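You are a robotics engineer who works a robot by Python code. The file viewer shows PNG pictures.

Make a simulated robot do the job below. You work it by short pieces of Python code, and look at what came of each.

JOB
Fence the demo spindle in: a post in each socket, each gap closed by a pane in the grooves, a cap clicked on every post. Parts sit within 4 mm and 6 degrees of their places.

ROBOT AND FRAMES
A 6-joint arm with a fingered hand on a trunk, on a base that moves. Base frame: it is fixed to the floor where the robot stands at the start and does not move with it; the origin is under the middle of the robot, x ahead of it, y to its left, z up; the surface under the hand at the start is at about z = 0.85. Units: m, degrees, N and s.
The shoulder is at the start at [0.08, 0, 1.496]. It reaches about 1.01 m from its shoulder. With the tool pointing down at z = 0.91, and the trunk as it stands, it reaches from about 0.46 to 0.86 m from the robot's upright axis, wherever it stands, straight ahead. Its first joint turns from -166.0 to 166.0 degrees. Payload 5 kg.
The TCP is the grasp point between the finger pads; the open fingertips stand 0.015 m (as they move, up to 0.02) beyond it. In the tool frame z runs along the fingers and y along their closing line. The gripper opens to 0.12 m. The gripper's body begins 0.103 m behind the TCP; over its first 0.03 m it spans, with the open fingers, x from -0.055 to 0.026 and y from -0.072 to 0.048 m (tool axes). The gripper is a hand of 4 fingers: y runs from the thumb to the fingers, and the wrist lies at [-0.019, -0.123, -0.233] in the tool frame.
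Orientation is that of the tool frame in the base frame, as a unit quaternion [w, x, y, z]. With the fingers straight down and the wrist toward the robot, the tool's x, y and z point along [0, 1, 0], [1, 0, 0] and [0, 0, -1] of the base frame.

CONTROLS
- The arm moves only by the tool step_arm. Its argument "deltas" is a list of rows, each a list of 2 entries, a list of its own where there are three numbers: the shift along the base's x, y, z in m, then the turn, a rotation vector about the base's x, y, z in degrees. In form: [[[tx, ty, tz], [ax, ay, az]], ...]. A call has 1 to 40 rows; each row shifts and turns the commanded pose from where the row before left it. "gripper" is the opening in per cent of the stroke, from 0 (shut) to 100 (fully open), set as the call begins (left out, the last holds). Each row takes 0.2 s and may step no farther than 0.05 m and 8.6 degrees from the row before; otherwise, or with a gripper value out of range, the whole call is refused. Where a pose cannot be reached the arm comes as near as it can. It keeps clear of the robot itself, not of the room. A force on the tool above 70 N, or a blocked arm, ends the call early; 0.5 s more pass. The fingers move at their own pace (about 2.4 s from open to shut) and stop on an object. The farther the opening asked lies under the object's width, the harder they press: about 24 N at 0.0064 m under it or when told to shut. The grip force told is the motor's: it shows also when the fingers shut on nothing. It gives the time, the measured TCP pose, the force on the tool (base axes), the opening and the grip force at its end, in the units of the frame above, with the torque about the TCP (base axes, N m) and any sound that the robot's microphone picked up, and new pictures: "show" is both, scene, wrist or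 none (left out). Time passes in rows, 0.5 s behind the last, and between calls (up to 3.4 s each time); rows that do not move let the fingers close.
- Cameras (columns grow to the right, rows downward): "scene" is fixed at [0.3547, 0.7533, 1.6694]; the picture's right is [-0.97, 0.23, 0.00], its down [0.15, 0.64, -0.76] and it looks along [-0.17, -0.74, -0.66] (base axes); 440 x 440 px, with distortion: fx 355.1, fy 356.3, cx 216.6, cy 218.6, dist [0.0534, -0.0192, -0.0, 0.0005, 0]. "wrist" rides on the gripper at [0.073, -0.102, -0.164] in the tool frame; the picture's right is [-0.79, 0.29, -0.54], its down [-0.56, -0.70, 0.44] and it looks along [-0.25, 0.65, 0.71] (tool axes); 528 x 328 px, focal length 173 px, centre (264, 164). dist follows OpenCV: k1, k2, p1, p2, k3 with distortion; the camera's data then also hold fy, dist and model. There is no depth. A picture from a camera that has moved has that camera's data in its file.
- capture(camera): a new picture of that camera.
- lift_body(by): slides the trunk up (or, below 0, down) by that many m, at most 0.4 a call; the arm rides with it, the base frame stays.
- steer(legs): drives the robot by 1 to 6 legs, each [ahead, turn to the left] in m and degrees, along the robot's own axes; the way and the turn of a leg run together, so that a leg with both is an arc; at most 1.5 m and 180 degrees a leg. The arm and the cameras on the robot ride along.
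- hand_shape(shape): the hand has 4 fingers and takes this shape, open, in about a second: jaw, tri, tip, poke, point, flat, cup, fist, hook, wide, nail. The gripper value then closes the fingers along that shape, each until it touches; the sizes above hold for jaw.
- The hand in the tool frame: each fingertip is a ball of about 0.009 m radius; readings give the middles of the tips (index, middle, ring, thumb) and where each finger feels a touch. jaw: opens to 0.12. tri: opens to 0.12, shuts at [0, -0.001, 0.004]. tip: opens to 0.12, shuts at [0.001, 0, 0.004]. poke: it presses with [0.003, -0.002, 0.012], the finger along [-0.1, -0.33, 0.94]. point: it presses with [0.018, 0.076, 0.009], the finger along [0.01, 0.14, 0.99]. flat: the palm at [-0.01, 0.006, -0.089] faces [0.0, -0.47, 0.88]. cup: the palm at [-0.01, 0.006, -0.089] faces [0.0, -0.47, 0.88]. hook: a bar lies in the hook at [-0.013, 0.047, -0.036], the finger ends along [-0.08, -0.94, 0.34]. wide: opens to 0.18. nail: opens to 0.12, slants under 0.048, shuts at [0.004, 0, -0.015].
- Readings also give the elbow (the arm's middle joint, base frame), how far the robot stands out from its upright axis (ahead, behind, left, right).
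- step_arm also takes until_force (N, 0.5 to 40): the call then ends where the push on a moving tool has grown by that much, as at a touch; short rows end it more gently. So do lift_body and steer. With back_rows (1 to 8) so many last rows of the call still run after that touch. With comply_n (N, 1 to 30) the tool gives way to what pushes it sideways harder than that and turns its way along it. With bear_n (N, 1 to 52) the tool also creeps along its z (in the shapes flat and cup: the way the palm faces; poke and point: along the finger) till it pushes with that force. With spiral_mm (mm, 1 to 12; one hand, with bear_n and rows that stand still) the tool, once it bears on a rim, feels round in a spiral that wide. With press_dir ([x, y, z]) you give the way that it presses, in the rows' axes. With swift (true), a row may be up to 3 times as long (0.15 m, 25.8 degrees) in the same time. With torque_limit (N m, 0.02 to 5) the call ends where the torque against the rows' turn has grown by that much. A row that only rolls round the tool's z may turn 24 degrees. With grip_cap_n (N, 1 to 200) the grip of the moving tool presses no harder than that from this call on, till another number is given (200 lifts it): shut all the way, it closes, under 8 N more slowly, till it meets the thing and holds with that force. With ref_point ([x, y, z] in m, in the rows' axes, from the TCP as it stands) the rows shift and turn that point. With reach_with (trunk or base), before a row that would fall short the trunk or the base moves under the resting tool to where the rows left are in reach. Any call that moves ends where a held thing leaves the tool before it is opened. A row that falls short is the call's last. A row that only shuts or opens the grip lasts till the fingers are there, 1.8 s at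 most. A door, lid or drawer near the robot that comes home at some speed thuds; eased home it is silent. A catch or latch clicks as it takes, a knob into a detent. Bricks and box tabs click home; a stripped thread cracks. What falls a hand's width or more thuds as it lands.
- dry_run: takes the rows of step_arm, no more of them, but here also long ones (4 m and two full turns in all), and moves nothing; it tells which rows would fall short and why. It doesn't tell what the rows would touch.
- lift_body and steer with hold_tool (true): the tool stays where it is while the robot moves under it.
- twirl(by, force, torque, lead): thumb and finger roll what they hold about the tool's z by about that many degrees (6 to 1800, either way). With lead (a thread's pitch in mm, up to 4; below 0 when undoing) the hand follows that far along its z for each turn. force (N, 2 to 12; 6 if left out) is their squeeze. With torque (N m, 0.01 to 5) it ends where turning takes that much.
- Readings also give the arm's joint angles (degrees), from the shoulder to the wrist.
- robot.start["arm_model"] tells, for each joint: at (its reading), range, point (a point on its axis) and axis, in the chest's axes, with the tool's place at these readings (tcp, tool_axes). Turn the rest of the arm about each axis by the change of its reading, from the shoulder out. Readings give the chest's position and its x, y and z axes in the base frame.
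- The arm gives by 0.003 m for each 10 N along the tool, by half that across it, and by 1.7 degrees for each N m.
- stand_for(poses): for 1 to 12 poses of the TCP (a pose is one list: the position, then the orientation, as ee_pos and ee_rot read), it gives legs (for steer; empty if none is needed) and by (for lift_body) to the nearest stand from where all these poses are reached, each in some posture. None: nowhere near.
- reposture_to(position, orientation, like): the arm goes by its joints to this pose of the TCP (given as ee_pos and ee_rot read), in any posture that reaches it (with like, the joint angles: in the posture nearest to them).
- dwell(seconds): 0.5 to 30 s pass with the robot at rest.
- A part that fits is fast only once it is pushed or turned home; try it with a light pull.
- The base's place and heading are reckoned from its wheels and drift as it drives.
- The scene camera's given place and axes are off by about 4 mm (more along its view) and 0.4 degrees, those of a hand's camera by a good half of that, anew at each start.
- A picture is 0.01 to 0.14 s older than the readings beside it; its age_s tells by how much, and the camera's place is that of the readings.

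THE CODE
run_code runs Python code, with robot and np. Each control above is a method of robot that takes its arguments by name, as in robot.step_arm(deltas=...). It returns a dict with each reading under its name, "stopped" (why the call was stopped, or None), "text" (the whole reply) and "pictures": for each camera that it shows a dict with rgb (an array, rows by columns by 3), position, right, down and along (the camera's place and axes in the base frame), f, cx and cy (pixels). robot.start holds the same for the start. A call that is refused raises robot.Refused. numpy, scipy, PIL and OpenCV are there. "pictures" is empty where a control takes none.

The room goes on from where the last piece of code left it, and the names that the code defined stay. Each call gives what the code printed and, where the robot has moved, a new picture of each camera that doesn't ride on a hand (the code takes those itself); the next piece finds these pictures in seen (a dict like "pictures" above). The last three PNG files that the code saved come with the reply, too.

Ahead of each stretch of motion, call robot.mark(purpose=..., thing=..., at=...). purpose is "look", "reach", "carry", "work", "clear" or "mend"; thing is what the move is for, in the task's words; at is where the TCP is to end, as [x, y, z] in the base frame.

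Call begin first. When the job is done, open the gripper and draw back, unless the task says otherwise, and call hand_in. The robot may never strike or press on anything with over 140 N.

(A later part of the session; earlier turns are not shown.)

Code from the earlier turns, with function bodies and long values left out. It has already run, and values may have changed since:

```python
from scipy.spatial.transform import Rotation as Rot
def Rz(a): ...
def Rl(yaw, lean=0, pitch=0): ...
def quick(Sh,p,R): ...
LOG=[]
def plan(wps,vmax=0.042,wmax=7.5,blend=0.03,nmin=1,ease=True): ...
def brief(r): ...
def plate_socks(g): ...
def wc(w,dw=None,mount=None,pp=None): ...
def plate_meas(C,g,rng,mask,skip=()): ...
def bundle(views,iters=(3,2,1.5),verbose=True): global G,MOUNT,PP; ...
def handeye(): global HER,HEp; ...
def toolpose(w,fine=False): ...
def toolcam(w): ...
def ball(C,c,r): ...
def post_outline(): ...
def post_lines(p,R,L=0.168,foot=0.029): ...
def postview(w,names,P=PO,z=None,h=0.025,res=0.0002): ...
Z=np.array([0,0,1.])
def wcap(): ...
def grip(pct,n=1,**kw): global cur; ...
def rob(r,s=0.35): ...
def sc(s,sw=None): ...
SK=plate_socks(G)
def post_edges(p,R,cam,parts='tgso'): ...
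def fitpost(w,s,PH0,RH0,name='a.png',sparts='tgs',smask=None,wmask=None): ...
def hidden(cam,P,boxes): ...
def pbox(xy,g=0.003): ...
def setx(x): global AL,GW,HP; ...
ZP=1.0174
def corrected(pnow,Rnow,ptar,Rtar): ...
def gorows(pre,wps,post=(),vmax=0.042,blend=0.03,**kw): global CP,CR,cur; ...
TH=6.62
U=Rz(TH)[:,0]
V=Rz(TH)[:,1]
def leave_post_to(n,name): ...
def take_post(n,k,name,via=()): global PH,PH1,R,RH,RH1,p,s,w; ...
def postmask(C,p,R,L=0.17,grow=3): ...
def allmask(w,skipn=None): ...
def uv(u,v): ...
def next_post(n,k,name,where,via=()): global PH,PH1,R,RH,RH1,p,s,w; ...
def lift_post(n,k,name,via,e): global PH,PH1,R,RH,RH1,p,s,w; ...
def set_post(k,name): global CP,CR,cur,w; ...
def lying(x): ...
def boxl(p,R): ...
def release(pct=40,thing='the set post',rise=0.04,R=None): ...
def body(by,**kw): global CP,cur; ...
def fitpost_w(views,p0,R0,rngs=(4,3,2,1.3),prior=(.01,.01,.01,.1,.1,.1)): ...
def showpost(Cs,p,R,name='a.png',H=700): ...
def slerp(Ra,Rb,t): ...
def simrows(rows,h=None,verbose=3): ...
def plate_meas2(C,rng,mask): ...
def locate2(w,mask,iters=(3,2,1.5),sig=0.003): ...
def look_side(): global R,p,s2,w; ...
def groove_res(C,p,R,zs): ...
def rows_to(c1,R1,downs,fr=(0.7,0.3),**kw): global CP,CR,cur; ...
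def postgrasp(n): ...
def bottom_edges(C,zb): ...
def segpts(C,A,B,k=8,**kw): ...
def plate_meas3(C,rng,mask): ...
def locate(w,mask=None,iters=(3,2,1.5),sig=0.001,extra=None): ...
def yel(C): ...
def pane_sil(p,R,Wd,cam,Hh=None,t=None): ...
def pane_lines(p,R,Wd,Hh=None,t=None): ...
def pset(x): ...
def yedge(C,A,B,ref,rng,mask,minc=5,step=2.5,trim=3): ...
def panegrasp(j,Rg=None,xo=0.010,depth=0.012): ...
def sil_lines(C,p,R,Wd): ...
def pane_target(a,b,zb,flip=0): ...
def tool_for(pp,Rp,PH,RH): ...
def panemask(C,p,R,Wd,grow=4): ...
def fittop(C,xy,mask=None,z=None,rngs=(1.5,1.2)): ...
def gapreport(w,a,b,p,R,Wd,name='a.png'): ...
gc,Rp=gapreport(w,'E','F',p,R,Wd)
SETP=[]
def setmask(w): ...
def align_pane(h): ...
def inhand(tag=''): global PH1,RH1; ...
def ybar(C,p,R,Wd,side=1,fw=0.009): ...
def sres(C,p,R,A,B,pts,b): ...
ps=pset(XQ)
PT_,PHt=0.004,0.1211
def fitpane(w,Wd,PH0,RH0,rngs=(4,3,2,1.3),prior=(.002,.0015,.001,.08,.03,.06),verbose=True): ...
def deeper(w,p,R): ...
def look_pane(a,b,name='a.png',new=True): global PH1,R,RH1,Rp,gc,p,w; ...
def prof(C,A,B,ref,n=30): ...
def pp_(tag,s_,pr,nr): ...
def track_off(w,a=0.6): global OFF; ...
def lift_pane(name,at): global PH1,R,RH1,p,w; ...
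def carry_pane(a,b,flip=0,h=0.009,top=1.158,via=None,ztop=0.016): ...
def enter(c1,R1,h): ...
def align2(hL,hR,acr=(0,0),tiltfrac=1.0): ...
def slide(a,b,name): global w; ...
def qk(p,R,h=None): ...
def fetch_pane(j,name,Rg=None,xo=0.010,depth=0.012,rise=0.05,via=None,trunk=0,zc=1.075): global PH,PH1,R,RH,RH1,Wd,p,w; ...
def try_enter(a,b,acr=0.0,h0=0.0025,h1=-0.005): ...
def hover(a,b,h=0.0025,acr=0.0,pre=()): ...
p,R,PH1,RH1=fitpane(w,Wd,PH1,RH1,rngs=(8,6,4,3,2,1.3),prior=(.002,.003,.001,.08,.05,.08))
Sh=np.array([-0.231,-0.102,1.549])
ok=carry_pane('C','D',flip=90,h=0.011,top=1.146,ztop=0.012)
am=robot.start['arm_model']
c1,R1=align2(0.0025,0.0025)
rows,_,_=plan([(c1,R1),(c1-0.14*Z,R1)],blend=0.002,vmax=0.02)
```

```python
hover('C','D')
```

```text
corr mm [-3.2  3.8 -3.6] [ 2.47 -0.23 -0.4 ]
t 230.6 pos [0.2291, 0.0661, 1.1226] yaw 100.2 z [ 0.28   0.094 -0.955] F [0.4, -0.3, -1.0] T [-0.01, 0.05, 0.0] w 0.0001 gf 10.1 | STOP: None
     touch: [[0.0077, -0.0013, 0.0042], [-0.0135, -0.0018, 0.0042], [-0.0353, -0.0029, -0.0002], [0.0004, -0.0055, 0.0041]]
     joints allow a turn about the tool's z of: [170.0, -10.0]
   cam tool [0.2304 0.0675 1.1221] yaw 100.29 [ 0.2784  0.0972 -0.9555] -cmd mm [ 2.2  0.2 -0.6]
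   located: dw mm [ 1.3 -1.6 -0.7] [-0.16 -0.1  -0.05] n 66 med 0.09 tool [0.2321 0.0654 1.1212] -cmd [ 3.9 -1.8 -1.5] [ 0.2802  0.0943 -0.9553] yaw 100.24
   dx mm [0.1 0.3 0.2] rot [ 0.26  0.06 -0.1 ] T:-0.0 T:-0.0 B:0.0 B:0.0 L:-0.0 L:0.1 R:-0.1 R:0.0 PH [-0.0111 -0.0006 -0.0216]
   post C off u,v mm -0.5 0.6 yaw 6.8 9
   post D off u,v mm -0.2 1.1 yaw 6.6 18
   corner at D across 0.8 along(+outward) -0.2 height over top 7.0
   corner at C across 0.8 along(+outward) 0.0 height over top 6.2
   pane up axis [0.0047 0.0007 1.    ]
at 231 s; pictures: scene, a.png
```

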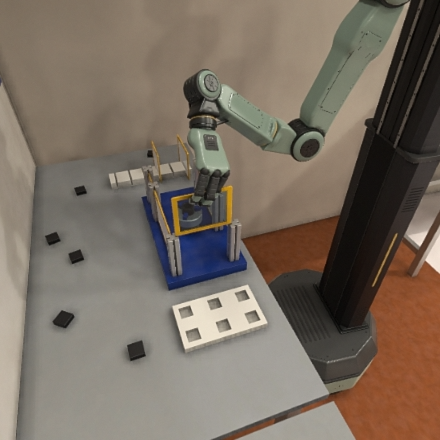

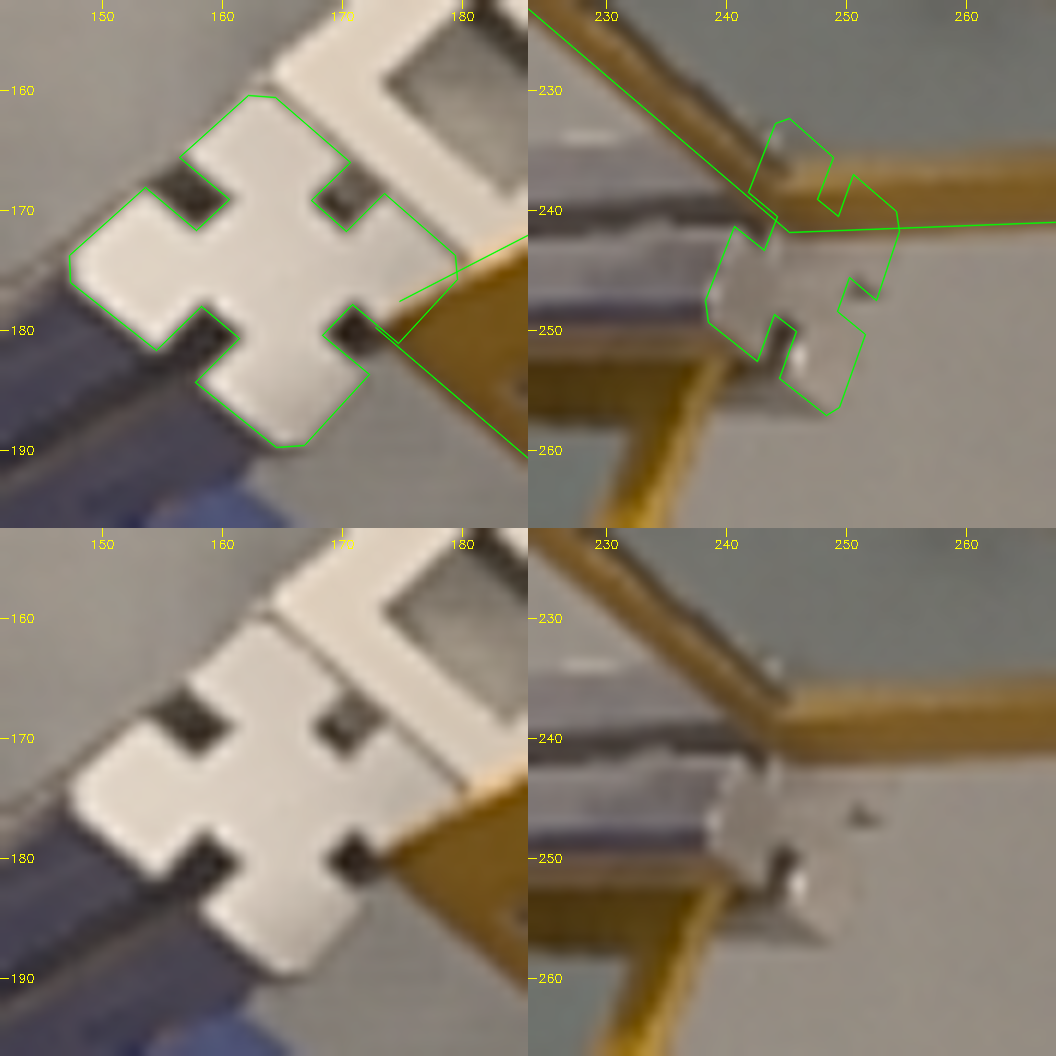

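```python
ok=try_enter('C','D')
```

```text
t 232.5 pos [0.2284, 0.0667, 1.114] yaw 100.2 z [ 0.285  0.094 -0.954] F [0.4, -0.8, -0.6] T [0.0, 0.01, -0.02] w 0.0001 gf 10.0 | STOP: None
     touch: [[0.0073, -0.002, 0.0056], [-0.0128, -0.0024, 0.0028], [-0.035, -0.0037, -0.0003], [0.0003, -0.0077, 0.0043]]
     joints allow a turn about the tool's z of: [170.0, -10.0]
   cam tool [0.2296 0.0662 1.1131] yaw 100.21 [ 0.2866  0.0943 -0.9534] -cmd mm [ 1.9 -0.2 -2. ]
   located: dw mm [ 1.1 -1.2 -0.6] [-0.12 -0.08 -0.03] n 65 med 0.08 tool [0.231  0.0646 1.1124] -cmd [ 3.3 -1.8 -2.7] [ 0.288   0.0921 -0.9532] yaw 100.17
   dx mm [-0.3 -1.8 -0.1] rot [-1.64 -0.3   0.11] T:-0.0 T:-0.1 B:-0.2 B:0.1 L:0.1 L:-0.0 R:0.1 R:0.0 PH [-0.0114 -0.0025 -0.0217]
   post C off u,v mm 0.4 0.5 yaw 6.0 9
   post D off u,v mm -0.2 1.3 yaw 6.6 17
   corner at D across 0.8 along(+outward) -0.6 height over top -2.6
   corner at C across 1.8 along(+outward) -0.5 height over top -1.5
   pane up axis [-0.0039 -0.0259  0.9997]
IN [-0.0066 -0.0055]
at 233 s; pictures: scene, a.png
```

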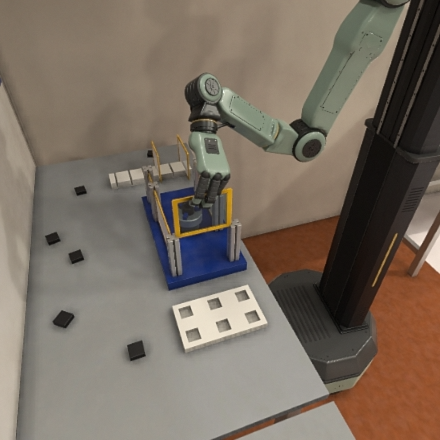

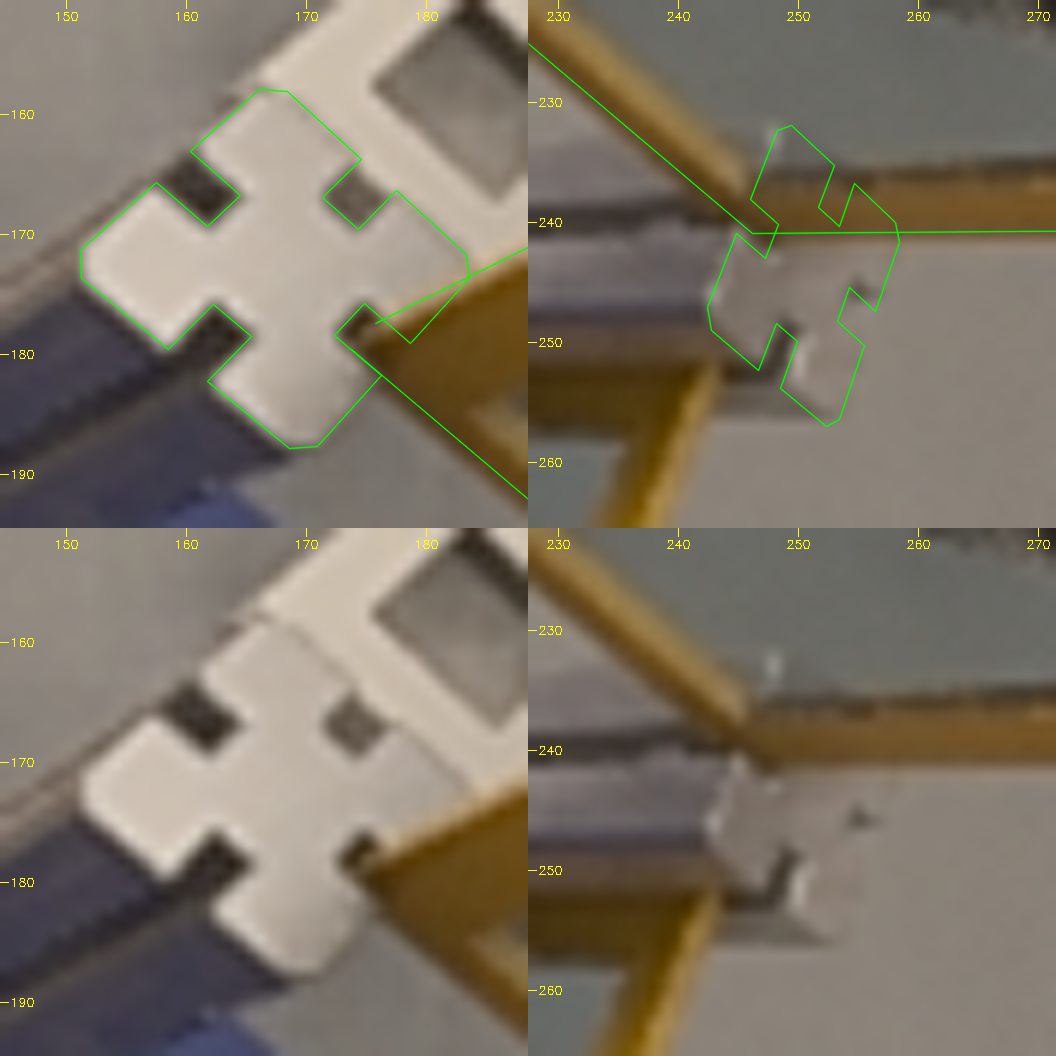

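```python
b_=p-R[:,2]*PHt; R=Rot.from_rotvec(0.4*Rot.from_matrix(Rp@R.T).as_rotvec()).as_matrix()@R; p=b_+R[:,2]*PHt
ok=slide('C','D','15 cm pane'); print(ok)
```

```text
t 236.3 pos [0.2286, 0.0674, 0.9816] yaw 100.1 z [ 0.283  0.08  -0.956] F [-0.7, -0.1, 3.5] T [-0.03, 0.06, 0.04] w 0.0001 gf 10.1 | STOP: None
     mean force: [-0.45, -0.08, 4.12]
     touch: [[0.0088, -0.0021, 0.0051], [-0.0137, -0.0031, 0.0033], [-0.0352, -0.0033, -0.0005], [0.0, -0.0064, 0.0047]]
     joints allow a turn about the tool's z of: [200.0, -50.0]
     err mm [0.6 0.8 0.8] J [-3.4, 8.4, 0.0, 97.1, 40.2, -92.3, -95.0]
   cam tool [0.2296 0.0673 0.9819] yaw 100.12 [ 0.2822  0.0797 -0.956 ] -cmd mm [1.5 0.6 1.1]
   located: dw mm [ 1.8 -0.2 -0.3] [-0.02 -0.1   0.04] n 65 med 0.11 tool [0.2315 0.067  0.9817] -cmd [3.4 0.4 0.9] [ 0.2837  0.0795 -0.9556] yaw 100.16
pane top by hand pose [0.2365 0.0647 1.0057]
True
at 236 s; pictures: scene, b.png
```

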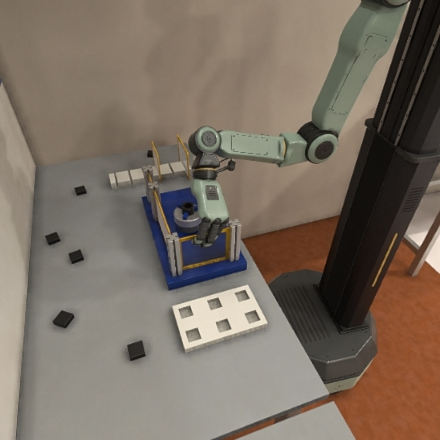

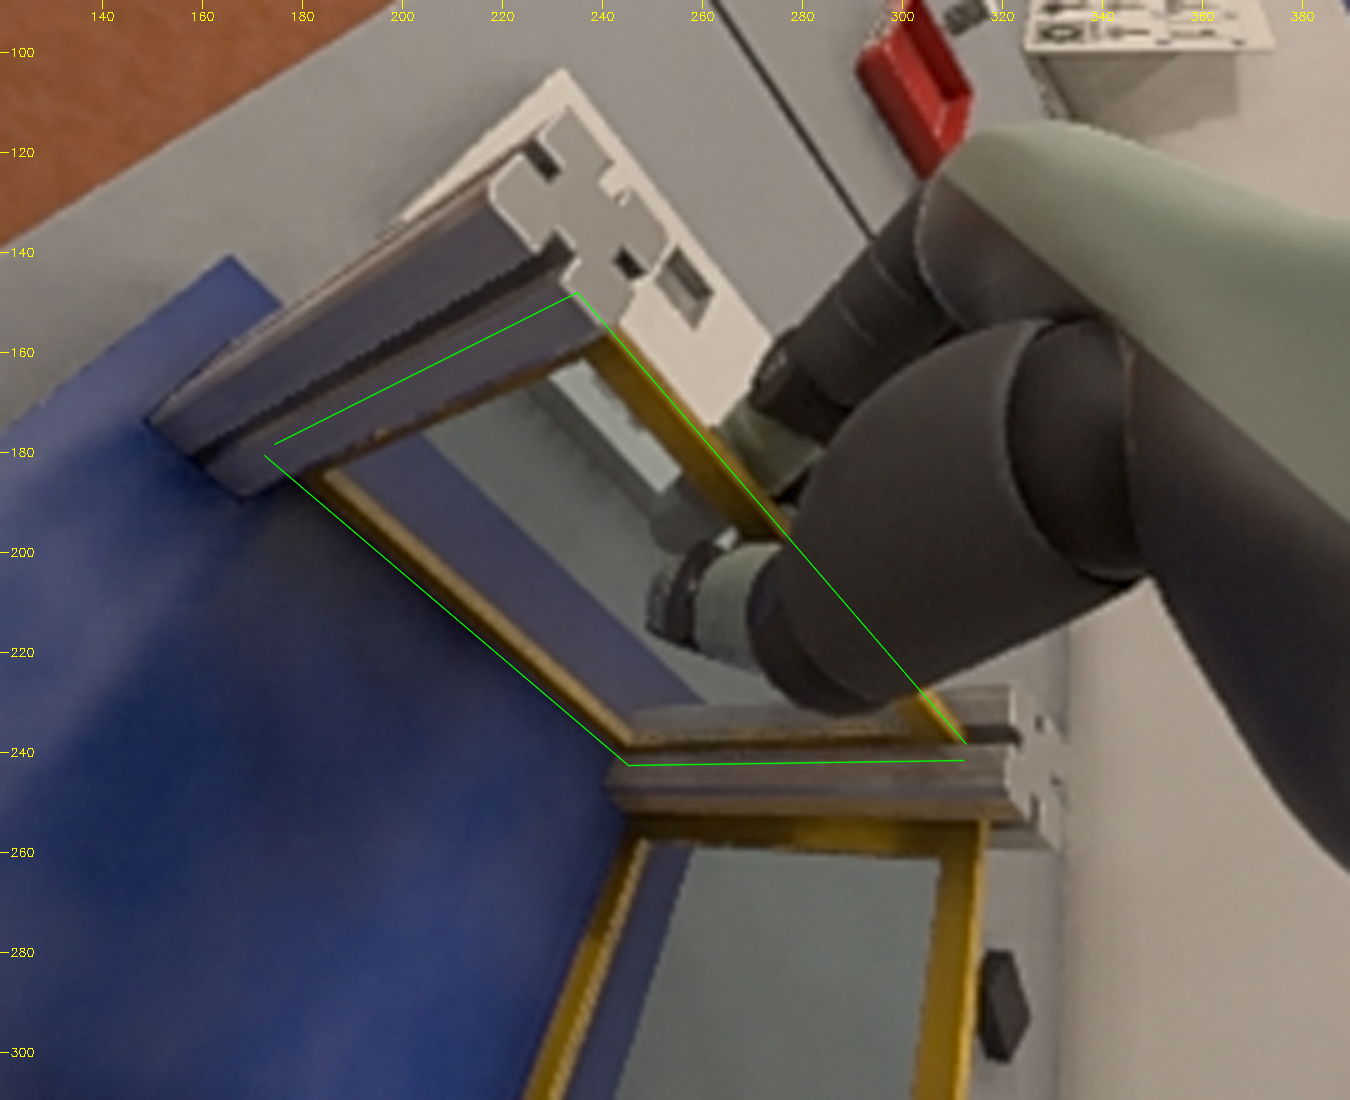

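```python
SETP.append(('C','D')); print(release(pct=22,thing='the set pane'))
for lean in (-10,0,10):
    Rg=Rl(TH,lean); g=ps[4][0]+0.01*V-0.014*Z
    c=np.r_[(SK['D']+SK['E'])/2,0]+0.01*V
    print(lean,'pick',np.round(quick(Sh,g,Rg),1),'| place',[np.round(quick(Sh,c+z*Z,Rg)[:2],1).tolist() for z in (1.15,1.135,0.99)])
for lean in (-20,-10,0,10):
    Rg=Rl(TH,lean); g=ps[6][0]+0.01*V-0.014*Z;  Rg2=Rl(TH-90,lean)
    c=np.r_[(SK['F']+SK['A'])/2,0]+0.01*U
    print(lean,'pick6',np.round(quick(Sh,g,Rg),1),'| place',[np.round(quick(Sh,c+z*Z,Rg2)[:2],1).tolist() for z in (1.15,1.135,0.99)])
```

```text
t 238.8 pos [0.2287, 0.0674, 0.9817] yaw 100.1 z [ 0.281  0.078 -0.956] F [0.8, 0.9, 0.2] T [0.05, 0.0, 0.03] w 0.0251 gf 0.0 | STOP: None
     mean force: [0.01, -0.15, 0.18]
     joints allow a turn about the tool's z of: [200.0, -50.0]
     tips [[0.0078, 0.0216, 0.0052], [-0.0144, 0.0221, 0.0049], [-0.0363, 0.0227, 0.0009], [0.0007, -0.0242, 0.0039]]
True
-10 pick [46.4 65.4  1.3] | place [[141.9, 96.2], [140.5, 93.0], [122.6, 65.2]]
0 pick [59.6 62.5  1.2] | place [[142.3, 98.1], [140.9, 94.8], [123.4, 66.5]]
10 pick [68.6 57.8  1.2] | place [[141.2, 99.5], [139.8, 96.4], [122.5, 69.6]]
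-20 pick6 [54.2 80.8  1.2] | place [[118.4, 94.9], [117.1, 92.8], [100.7, 72.2]]
-10 pick6 [67.5 77.9  1.2] | place [[112.7, 102.7], [111.6, 100.8], [96.1, 81.5]]
0 pick6 [77.5 73.2  1.2] | place [[105.7, 108.7], [104.6, 107.0], [89.5, 89.1]]
10 pick6 [85.  67.   1.2] | place [[97.4, 113.2], [96.3, 111.7], [80.8, 95.0]]
at 239 s; pictures: scene
```

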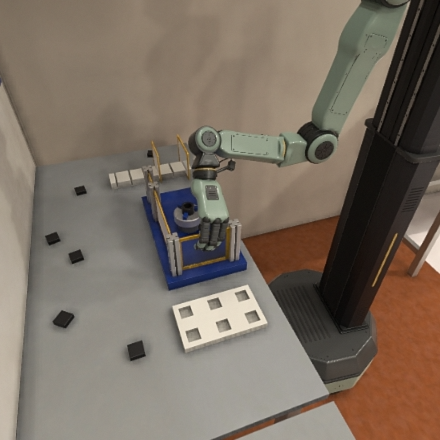

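```python
ok=fetch_pane(4,'12 cm pane',xo=0.012,depth=0.014,rise=0.06); print(ok)
```

```text
t 240.1 pos [0.2288, 0.0667, 1.0406] yaw 100.1 z [ 0.285  0.078 -0.955] F [0.0, 0.4, -0.1] T [0.0, 0.02, -0.02] w 0.025 gf 0.1 | STOP: None
     joints allow a turn about the tool's z of: [180.0, -30.0]
     err mm [ 0.8  0.1 -0.2] J [-3.4, 10.2, 0.0, 104.9, 40.9, -99.6, -88.8]
t 244.6 pos [0.3253, -0.4667, 0.9617] yaw 6.5 z [-0.004 -0.004 -1.   ] F [0.1, 0.1, -0.3] T [-0.01, -0.02, 0.0] w 0.025 gf 0.0 | STOP: None
     joints allow a turn about the tool's z of: [130.0, -30.0]
     err mm [ 1.7 -2.4 -1.8] J [43.0, 32.2, 0.0, 59.2, 29.0, -67.9, -54.4]
   cam tool [ 0.3263 -0.4651  0.9624] yaw 6.66 [-0.0031 -0.0017 -1.    ] -cmd mm [ 2.6 -0.8 -1.1]
   located: dw mm [ 0.1 -0.6 -0.1] [-0.04  0.01 -0.07] n 71 med 0.06 tool [ 0.3263 -0.4659  0.9623] -cmd [ 2.6 -1.7 -1.2] [-0.0033 -0.0024 -1.    ] yaw 6.58
pane in tool [-0.0094 -0.0012 -0.0146]
   dx mm [ 0.2 -0.4 -0.3] rot [ 0.09 -0.22  0.25] T:-0.1 B:-0.0 B:-0.0 L:0.0 L:0.0 R:0.2 PH [-0.0092 -0.0016 -0.0149]
CHECK
False
at 245 s; pictures: scene, a.png
```

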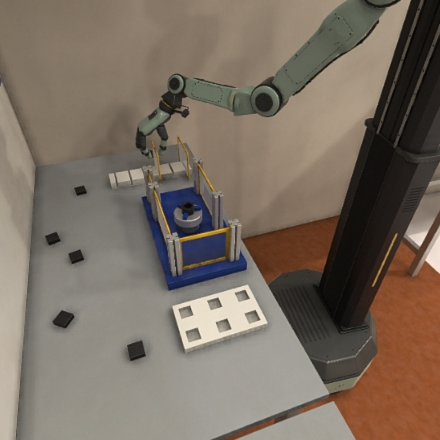

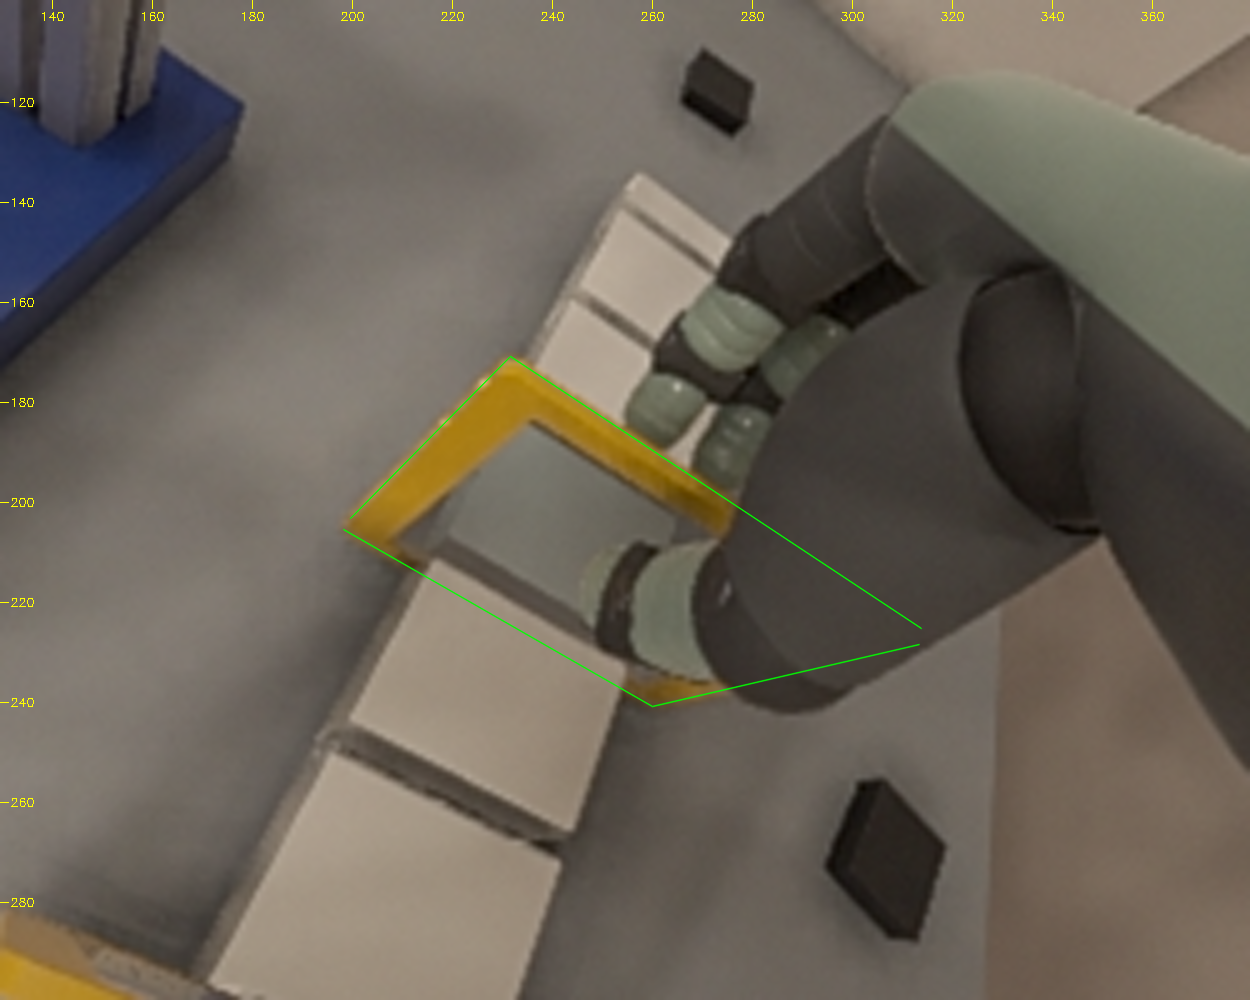

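```python
d_=-0.0025*U
r=robot.step_arm(deltas=[[d_.tolist(),[0,0,0]],[[0,0,0],[0,0,0]]],gripper=0,grip_cap_n=10); cur=r; LOG.append(r); brief(r); CP=CP+d_; print(r['fingertips'])
if r['text'].count('touch') and r['grip_force']<8: r=grip(0)
PH1=PH1+np.array([0,0.0025,0])
pp,Rp_=pane_target('D','E',ZP+0.011,0); tp_,Rtp=tool_for(pp,Rp_,PH1,RH1)
if r['grip_force']>8: lift_pane('12 cm pane to the near left gap',tp_.tolist())
```

```text
t 245.5 pos [0.3221, -0.4658, 0.9621] yaw 6.5 z [-0.004 -0.004 -1.   ] F [0.0, 0.6, 0.2] T [0.04, 0.0, 0.03] w 0.0041 gf 0.0 | STOP: None
     joints allow a turn about the tool's z of: [130.0, -30.0]
[[0.0081, 0.0093, 0.0064], [-0.0138, 0.0113, 0.0052], [-0.036, 0.0143, -0.0002], [-0.0002, -0.015, 0.0039]]
at 245 s; pictures: scene
```

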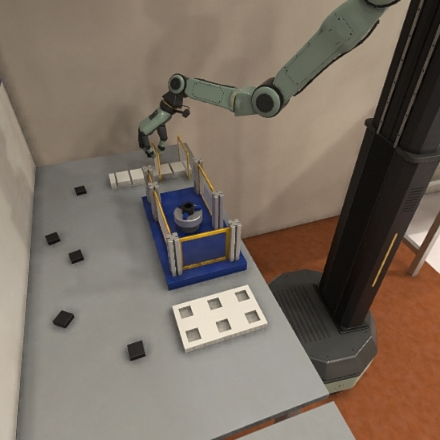

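```python
r=grip(0)
if r['grip_force']>8: lift_pane('12 cm pane to the near left gap',tp_.tolist())
```

```text
t 246.2 pos [0.3223, -0.4657, 0.9621] yaw 6.6 z [-0.001 -0.004 -1.   ] F [0.9, -0.4, -0.2] T [-0.02, -0.02, 0.06] w 0.0 gf 9.9 | STOP: None
     mean force: [-0.04, 0.05, 0.47]
     touch: [[0.0081, -0.001, 0.0046], [-0.0141, -0.0014, 0.0039], [-0.0357, -0.0013, 0.0021], [-0.0003, -0.0051, 0.003]]
     joints allow a turn about the tool's z of: [130.0, -30.0]
     tips [[0.008, 0.0054, 0.005], [-0.0144, 0.0072, 0.0039], [-0.0359, 0.0057, 0.0014], [-0.0005, -0.0121, 0.003]]
t 247.8 pos [0.3215, -0.4669, 1.0215] yaw 6.6 z [-0.002 -0.006 -1.   ] F [-0.1, -0.2, -1.4] T [0.04, -0.02, -0.02] w 0.0 gf 10.0 | STOP: None
     touch: [[0.0088, -0.001, 0.0042], [-0.0143, -0.0023, 0.0038], [-0.0346, -0.0033, 0.0007], [0.0002, -0.005, 0.0034]]
     joints allow a turn about the tool's z of: [140.0, -40.0]
     err mm [ 0.3 -2.3 -2. ] J [43.2, 31.7, 0.0, 70.2, 27.5, -77.3, -49.4]
   cam tool [ 0.3233 -0.4638  1.022 ] yaw 6.65 [-0.0029 -0.0023 -1.    ] -cmd mm [ 2.1  0.8 -1.5]
[[0.0089, 0.0054, 0.0052], [-0.014, 0.0054, 0.0036], [-0.0353, 0.0048, 0.0008], [-0.0002, -0.0134, 0.004]]
   located: dw mm [ 0.3 -1.1 -0.2] [-0.09 -0.01 -0.07] n 55 med 0.06 tool [ 0.3236 -0.4652  1.0219] -cmd [ 2.4 -0.7 -1.6] [-0.0027 -0.0038 -1.    ] yaw 6.59
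   dx mm [-0.7 -2.5  0. ] rot [1.32 0.14 2.37] T:-0.0 T:-0.2 B:0.0 B:0.0 L:-0.0 L:0.1 R:0.0 R:0.1 PH [-0.0099 -0.0015 -0.0148]
yaw 2.58 tilt 1.06 inplane -0.05
at 248 s; pictures: scene, b.png
```

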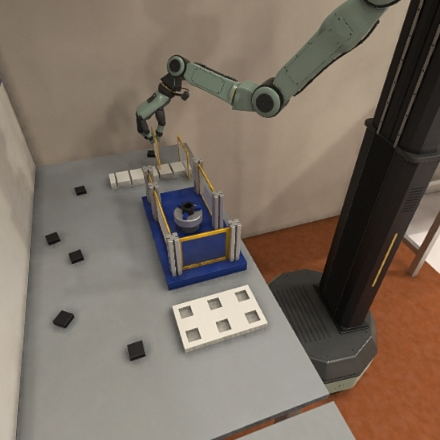

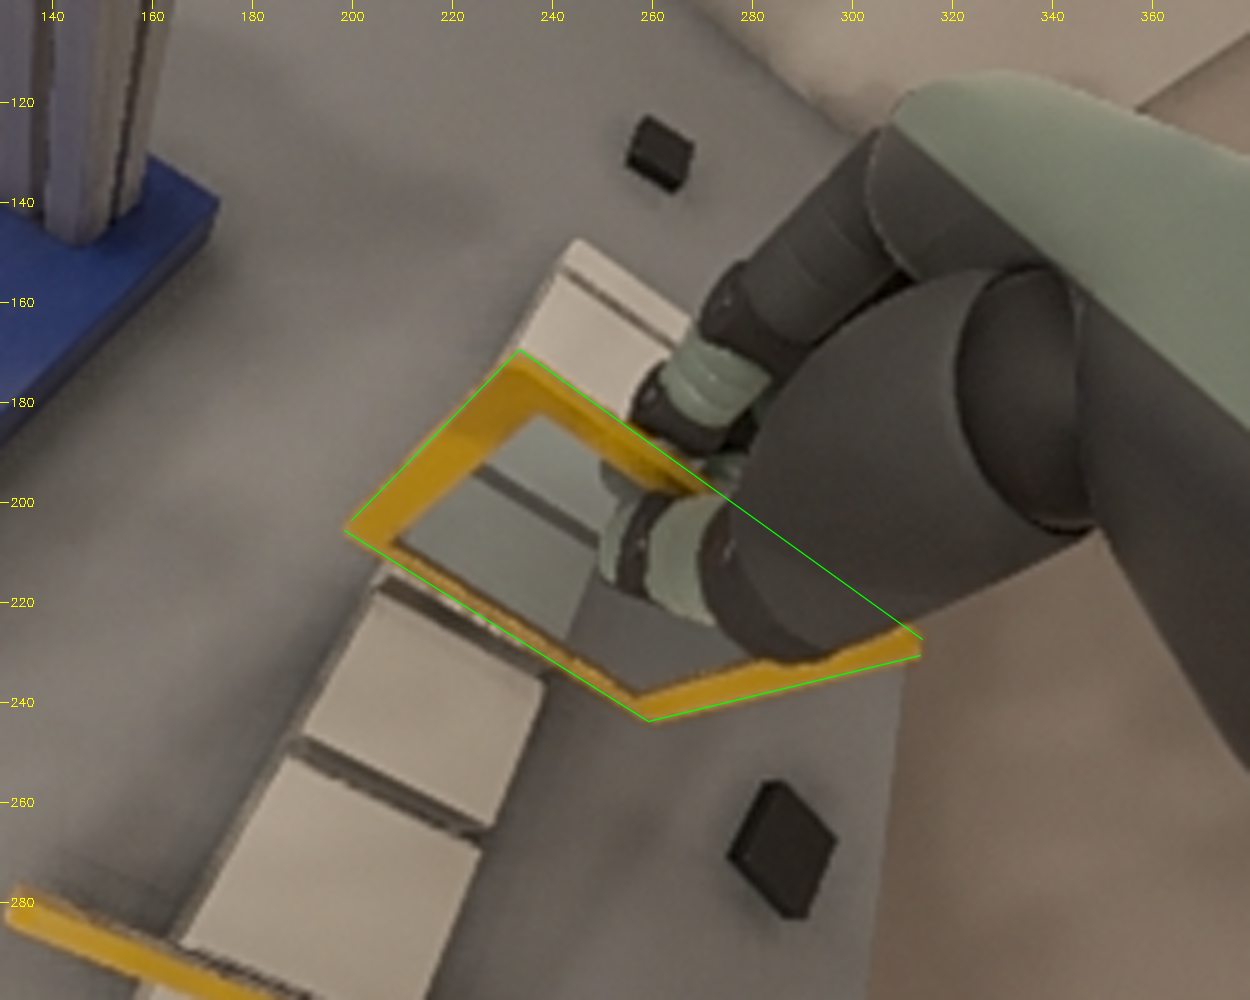

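```python
ok=carry_pane('D','E',flip=0,h=0.011,top=1.152,ztop=0.010); print(ok)
```

```text
[ 0.1578 -0.0068  1.1347]
J6 min -103.4 elbow max 141.4
least clearance mm 11.0
t 251.3 pos [0.1581, -0.0089, 1.1338] yaw 8.9 z [ 0.018  0.    -1.   ] F [0.6, -0.3, -1.2] T [0.02, -0.02, 0.0] w 0.0 gf 10.4 | STOP: None
     touch: [[0.0085, -0.0003, 0.0053], [-0.014, -0.0017, 0.004], [-0.0351, -0.0032, -0.0001], [0.0002, -0.005, 0.0039]]
     joints allow a turn about the tool's z of: [50.0, -50.0]
     err mm [ 0.3 -1.4 -1.5] J [-10.7, -3.4, 0.0, 140.7, -1.7, -99.4, 1.6]
   cam tool [ 0.1609 -0.0096  1.1338] yaw 8.96 [ 0.0181  0.0002 -0.9998] -cmd mm [ 3.1 -2.2 -1.5]
   located: dw mm [-0.4  0.6 -0.3] [ 0.09  0.05 -0.01] n 70 med 0.11 tool [ 0.1604 -0.0089  1.1333] -cmd [ 2.5 -1.4 -2. ] [ 0.0173  0.0017 -0.9998] yaw 8.94
   dx mm [ 0.9 -0.2 -1.2] rot [ 0.13 -0.99  1.13] T:0.1 T:0.0 B:0.1 B:0.0 L:0.1 L:0.1 R:0.1 R:0.1 PH [-0.009  -0.0017 -0.016 ]
   post D off u,v mm -0.0 0.2 yaw 6.8 19
   post E off u,v mm -0.0 -0.6 yaw 6.9 12
   corner at D across 3.1 along(+outward) -4.1 height over top 9.8
   corner at E across 0.3 along(+outward) 2.7 height over top 11.8
   pane up axis [0.0009 0.0173 0.9998]
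True
at 251 s; pictures: scene, a.png
```

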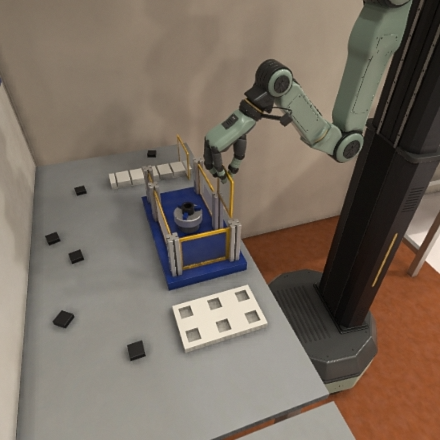

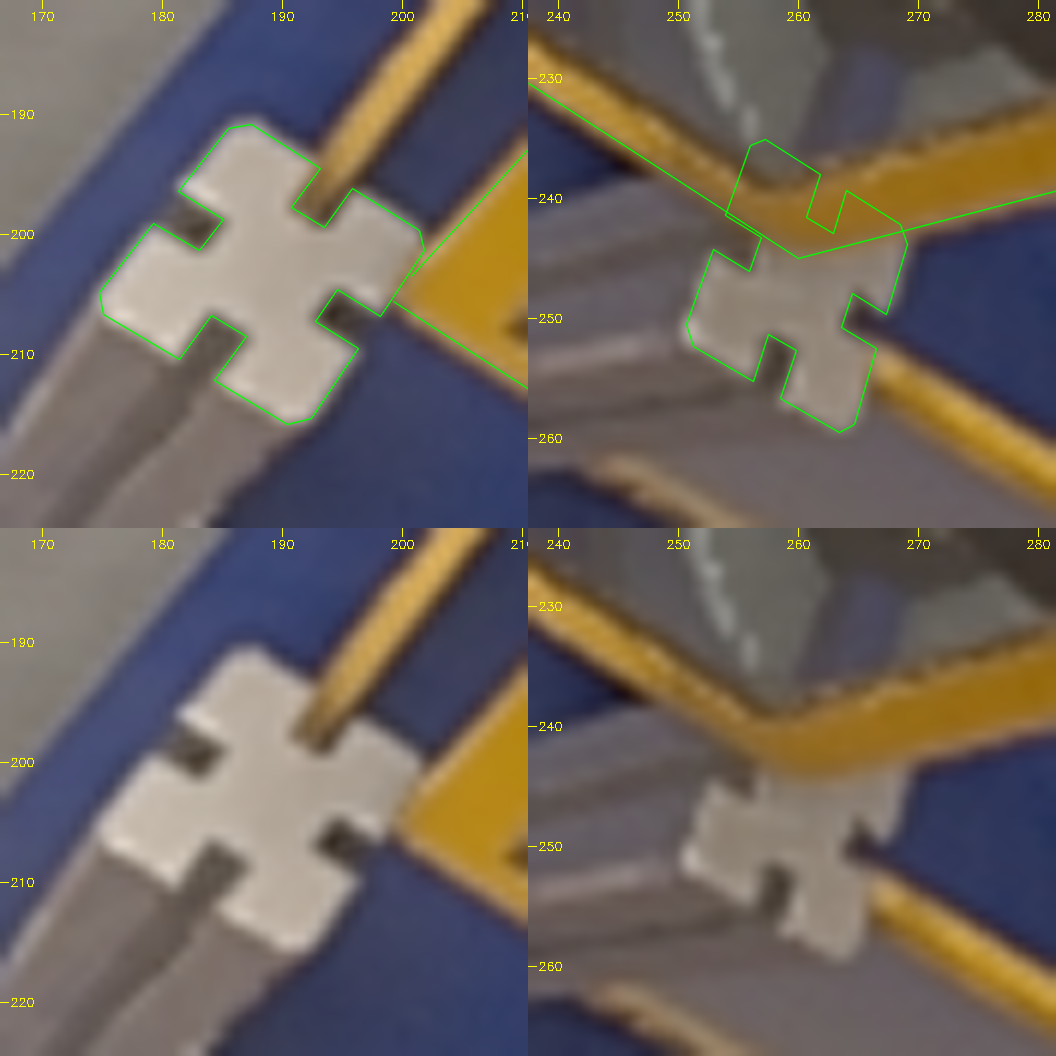

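```python
look_pane('D','E',name=None); hover('D','E')
```

```text
cam tool [ 0.1609 -0.0096  1.1338] yaw 8.96 [ 0.0181  0.0002 -0.9998] -cmd mm [ 3.1 -2.2 -1.5]
   located: dw mm [-0.3  0.6 -0.3] [ 0.09  0.05 -0.02] n 70 med 0.10 tool [ 0.1604 -0.0089  1.1333] -cmd [ 2.6 -1.4 -2. ] [ 0.0173  0.0017 -0.9998] yaw 8.94
   dx mm [ 0.1 -0.3 -0.5] rot [-0.08  0.01 -0.08] T:0.0 T:0.0 B:0.1 B:0.0 L:0.0 L:0.1 R:0.0 R:0.1 PH [-0.0089 -0.002  -0.0165]
   post D off u,v mm -0.0 0.2 yaw 6.8 19
   post E off u,v mm 0.0 -0.7 yaw 6.9 12
   corner at D across 2.9 along(+outward) -4.0 height over top 10.3
   corner at E across 0.2 along(+outward) 2.6 height over top 12.3
   pane up axis [-0.0005  0.0169  0.9999]
   corr mm [-2.1  1.2 -4.6] [0.97 0.04 1.28]
t 252.2 pos [0.158, -0.0078, 1.1279] yaw 10.4 z [ 0.017  0.014 -1.   ] F [0.5, 0.3, -1.6] T [0.03, 0.01, 0.01] w 0.0 gf 10.0 | STOP: None
     touch: [[0.0084, 0.0005, 0.005], [-0.0145, -0.0008, 0.0037], [-0.036, -0.0017, 0.0002], [0.0001, -0.0057, 0.0036]]
     joints allow a turn about the tool's z of: [50.0, -60.0]
   cam tool [ 0.1573 -0.0075  1.1294] yaw 10.42 [ 0.0185  0.0158 -0.9997] -cmd mm [ 1.7 -1.3 -1.3]
   located: dw mm [ 0.6  0.1 -0.7] [ 0.07 -0.03  0.05] n 74 med 0.11 tool [ 0.1581 -0.0071  1.1287] -cmd [ 2.4 -0.9 -2. ] [ 0.019   0.0169 -0.9997] yaw 10.47
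   dx mm [ 0.1  0.2 -0.2] rot [ 0.22  0.13 -0.84] T:0.0 T:0.0 B:0.1 B:0.1 L:-0.0 L:0.0 R:-0.2 R:0.1 PH [-0.0088 -0.0018 -0.0166]
   post D off u,v mm -0.1 0.6 yaw 6.9 17
   post E off u,v mm -0.0 -0.5 yaw 6.9 12
   corner at D across -1.2 along(+outward) -0.5 height over top 6.7
   corner at E across 1.1 along(+outward) -1.0 height over top 6.8
   pane up axis [0.0011 0.0009 1.    ]
at 252 s; pictures: scene, a.png
```

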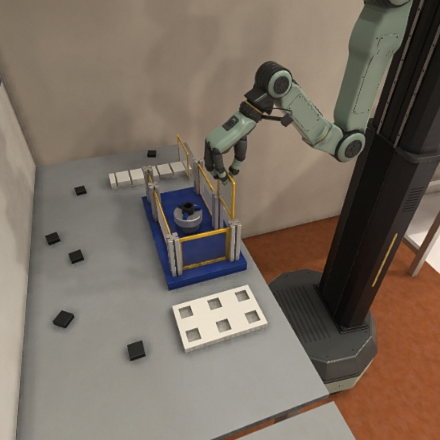

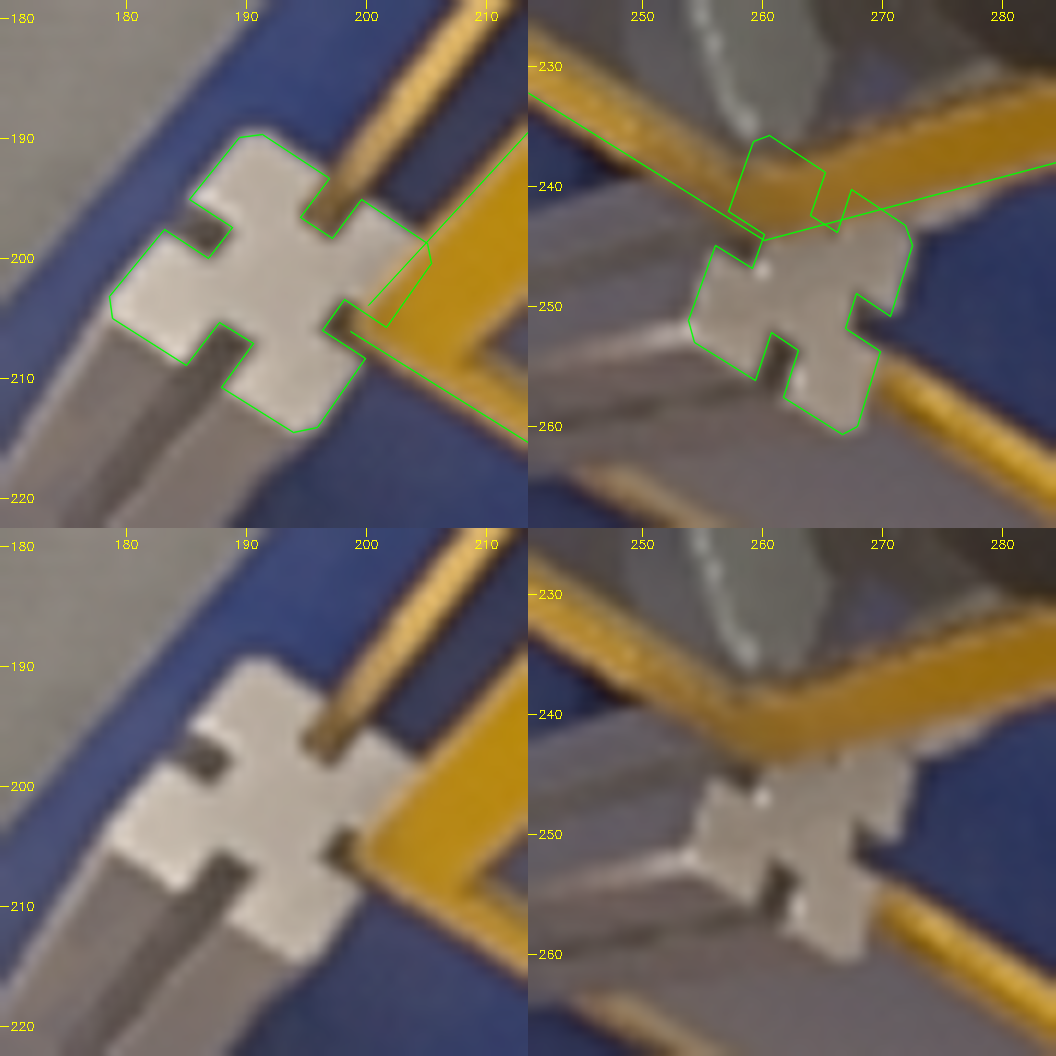

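```python
for i in range(3): look_pane('D','E',name=None)
```

```text
cam tool [ 0.1573 -0.0075  1.1294] yaw 10.42 [ 0.0185  0.0158 -0.9997] -cmd mm [ 1.7 -1.3 -1.3]
   located: dw mm [ 0.6  0.1 -0.7] [ 0.07 -0.03  0.06] n 74 med 0.11 tool [ 0.1581 -0.0071  1.1287] -cmd [ 2.4 -0.9 -2. ] [ 0.019   0.0169 -0.9997] yaw 10.48
   dx mm [-0. -0. -0.] rot [-0.01  0.01  0.  ] T:-0.0 T:0.0 B:0.1 B:0.1 L:0.0 L:0.0 R:-0.1 R:0.1 PH [-0.0088 -0.0018 -0.0167]
   post D off u,v mm -0.1 0.6 yaw 6.9 17
   post E off u,v mm -0.0 -0.5 yaw 6.9 12
   corner at D across -1.1 along(+outward) -0.5 height over top 6.7
   corner at E across 1.1 along(+outward) -1.0 height over top 6.8
   pane up axis [0.0009 0.0007 1.    ]
   cam tool [ 0.1573 -0.0075  1.1294] yaw 10.42 [ 0.0185  0.0158 -0.9997] -cmd mm [ 1.7 -1.3 -1.3]
   located: dw mm [ 0.6  0.1 -0.7] [ 0.07 -0.03  0.06] n 74 med 0.11 tool [ 0.1581 -0.0071  1.1287] -cmd [ 2.4 -0.9 -2. ] [ 0.019   0.0169 -0.9997] yaw 10.48
   dx mm [ 0. -0. -0.] rot [ 0.   -0.01 -0.  ] T:0.0 T:0.0 B:0.1 B:0.1 L:0.0 L:0.0 R:-0.2 R:0.1 PH [-0.0088 -0.0018 -0.0167]
   post D off u,v mm -0.1 0.6 yaw 6.9 17
   post E off u,v mm -0.0 -0.5 yaw 6.9 12
   corner at D across -1.2 along(+outward) -0.5 height over top 6.7
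   corner at E across 1.1 along(+outward) -1.0 height over top 6.8
   pane up axis [0.0009 0.0009 1.    ]
   cam tool [ 0.1573 -0.0075  1.1294] yaw 10.42 [ 0.0185  0.0158 -0.9997] -cmd mm [ 1.7 -1.3 -1.3]
   located: dw mm [ 0.6  0.1 -0.7] [ 0.06 -0.03  0.06] n 74 med 0.11 tool [ 0.1581 -0.0071  1.1287] -cmd [ 2.4 -0.9 -2. ] [ 0.019   0.0169 -0.9997] yaw 10.48
   dx mm [-0. -0. -0.] rot [ 0.01  0.02 -0.03] T:0.0 T:0.0 B:0.1 B:0.1 L:-0.0 L:0.0 R:-0.2 R:0.1 PH [-0.0088 -0.0018 -0.0167]
   post D off u,v mm -0.1 0.6 yaw 6.9 17
   post E off u,v mm -0.0 -0.5 yaw 6.9 12
   corner at D across -1.2 along(+outward) -0.5 height over top 6.7
   corner at E across 1.1 along(+outward) -1.1 height over top 6.8
   pane up axis [0.001  0.0006 1.    ]
at 252 s; pictures: none, as the robot has not moved
```

```python
R=Rz(-0.15)@R
ok=try_enter('D','E')
```

```text
t 254.0 pos [0.158, -0.0079, 1.1207] yaw 9.5 z [ 0.02   0.014 -1.   ] F [0.3, -0.1, 0.2] T [0.02, 0.0, 0.0] w 0.0 gf 10.2 | STOP: None
     touch: [[0.0085, 0.0002, 0.0043], [-0.0138, -0.0006, 0.0042], [-0.0356, -0.0015, -0.0001], [0.0001, -0.0056, 0.0036]]
     joints allow a turn about the tool's z of: [50.0, -60.0]
   cam tool [ 0.1581 -0.0075  1.1211] yaw 9.65 [ 0.0199  0.0156 -0.9997] -cmd mm [ 2.2 -1.  -1.8]
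   located: dw mm [-0.1 -0.  -0.1] [ 0.02  0.01 -0.04] n 72 med 0.11 tool [ 0.1579 -0.0076  1.121 ] -cmd [ 2. -1. -2.] [ 0.0198  0.0159 -0.9997] yaw 9.61
   dx mm [-0.1  0.  -0.1] rot [0.27 0.13 0.07] T:0.0 T:0.1 B:0.1 B:0.1 L:-0.0 L:0.1 R:-0.3 R:0.1 PH [-0.0089 -0.0018 -0.0168]
   post D off u,v mm -0.4 0.6 yaw 6.9 17
   post E off u,v mm -0.1 0.1 yaw 6.5 11
   corner at D across -1.0 along(+outward) -0.9 height over top -0.8
   corner at E across -0.7 along(+outward) -0.1 height over top -0.9
   pane up axis [ 0.0055 -0.0001  1.    ]
IN [-0.0048 -0.0049]
at 254 s; pictures: scene, a.png
```

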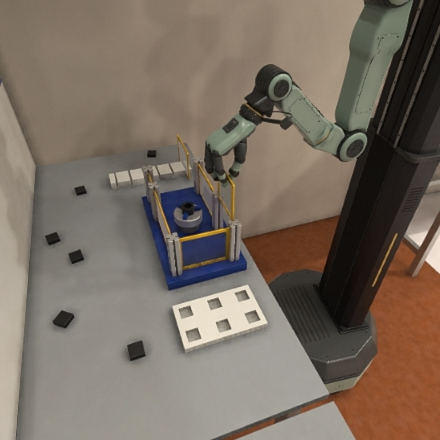

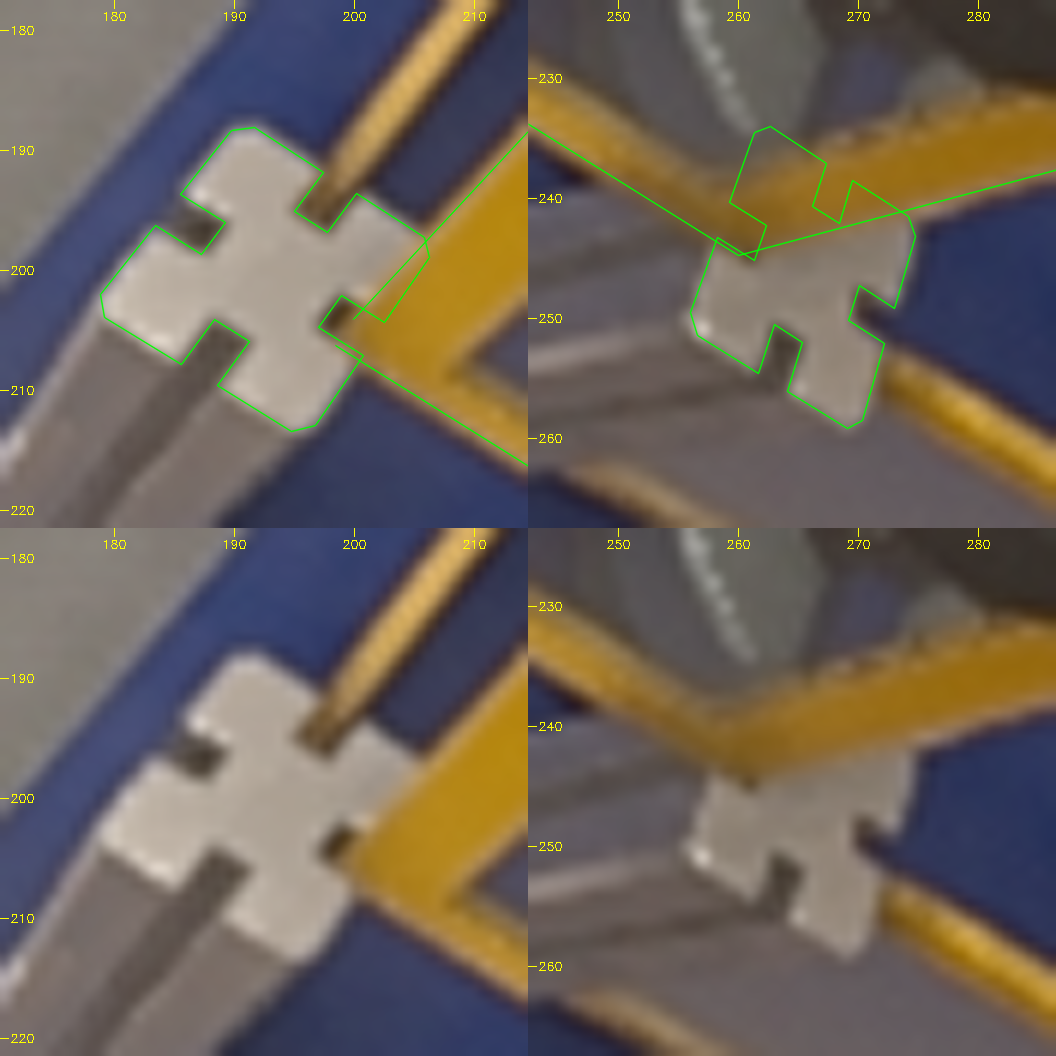

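```python
rows,_,_=plan([(CP-0.134*Z,CR)],vmax=0.02); t=robot.dry_run(deltas=rows)['text']; print(t)
if t.startswith('every'): ok=slide('D','E','12 cm pane'); print(ok)
```

```text
every row is in reach
fingertips at the last pose, as now bent (base frame): [[0.162, 0.001, 0.983], [0.165, -0.021, 0.984], [0.168, -0.043, 0.987], [0.145, -0.01, 0.983]]
t 257.8 pos [0.1589, -0.0071, 0.99] yaw 9.5 z [ 0.024  0.016 -1.   ] F [-1.1, -0.6, 6.4] T [0.01, 0.0, -0.02] w 0.0 gf 10.2 | STOP: None
     mean force: [-0.54, -1.21, 6.02]
     touch: [[0.0078, -0.0017, 0.0044], [-0.0131, -0.0023, 0.004], [-0.0347, -0.0017, -0.0008], [-0.0003, -0.0047, 0.0037]]
     joints allow a turn about the tool's z of: [80.0, -90.0]
     err mm [ 2.8 -1.1  2.5] J [-10.0, -14.5, 0.0, 123.3, -0.2, -70.3, 1.4]
   cam tool [ 0.1591 -0.0069  0.9894] yaw 9.59 [ 0.0251  0.0177 -0.9995] -cmd mm [ 3.1 -0.9  1.9]
   located: dw mm [-0.6 -0.2 -0.2] [ 0.01  0.04 -0.05] n 85 med 0.09 tool [ 0.1584 -0.0071  0.9892] -cmd [ 2.3 -1.1  1.7] [ 0.0244  0.0179 -0.9995] yaw 9.55
pane top by hand pose [ 0.1577 -0.0166  1.0058]
True
at 258 s; pictures: scene, b.png
```

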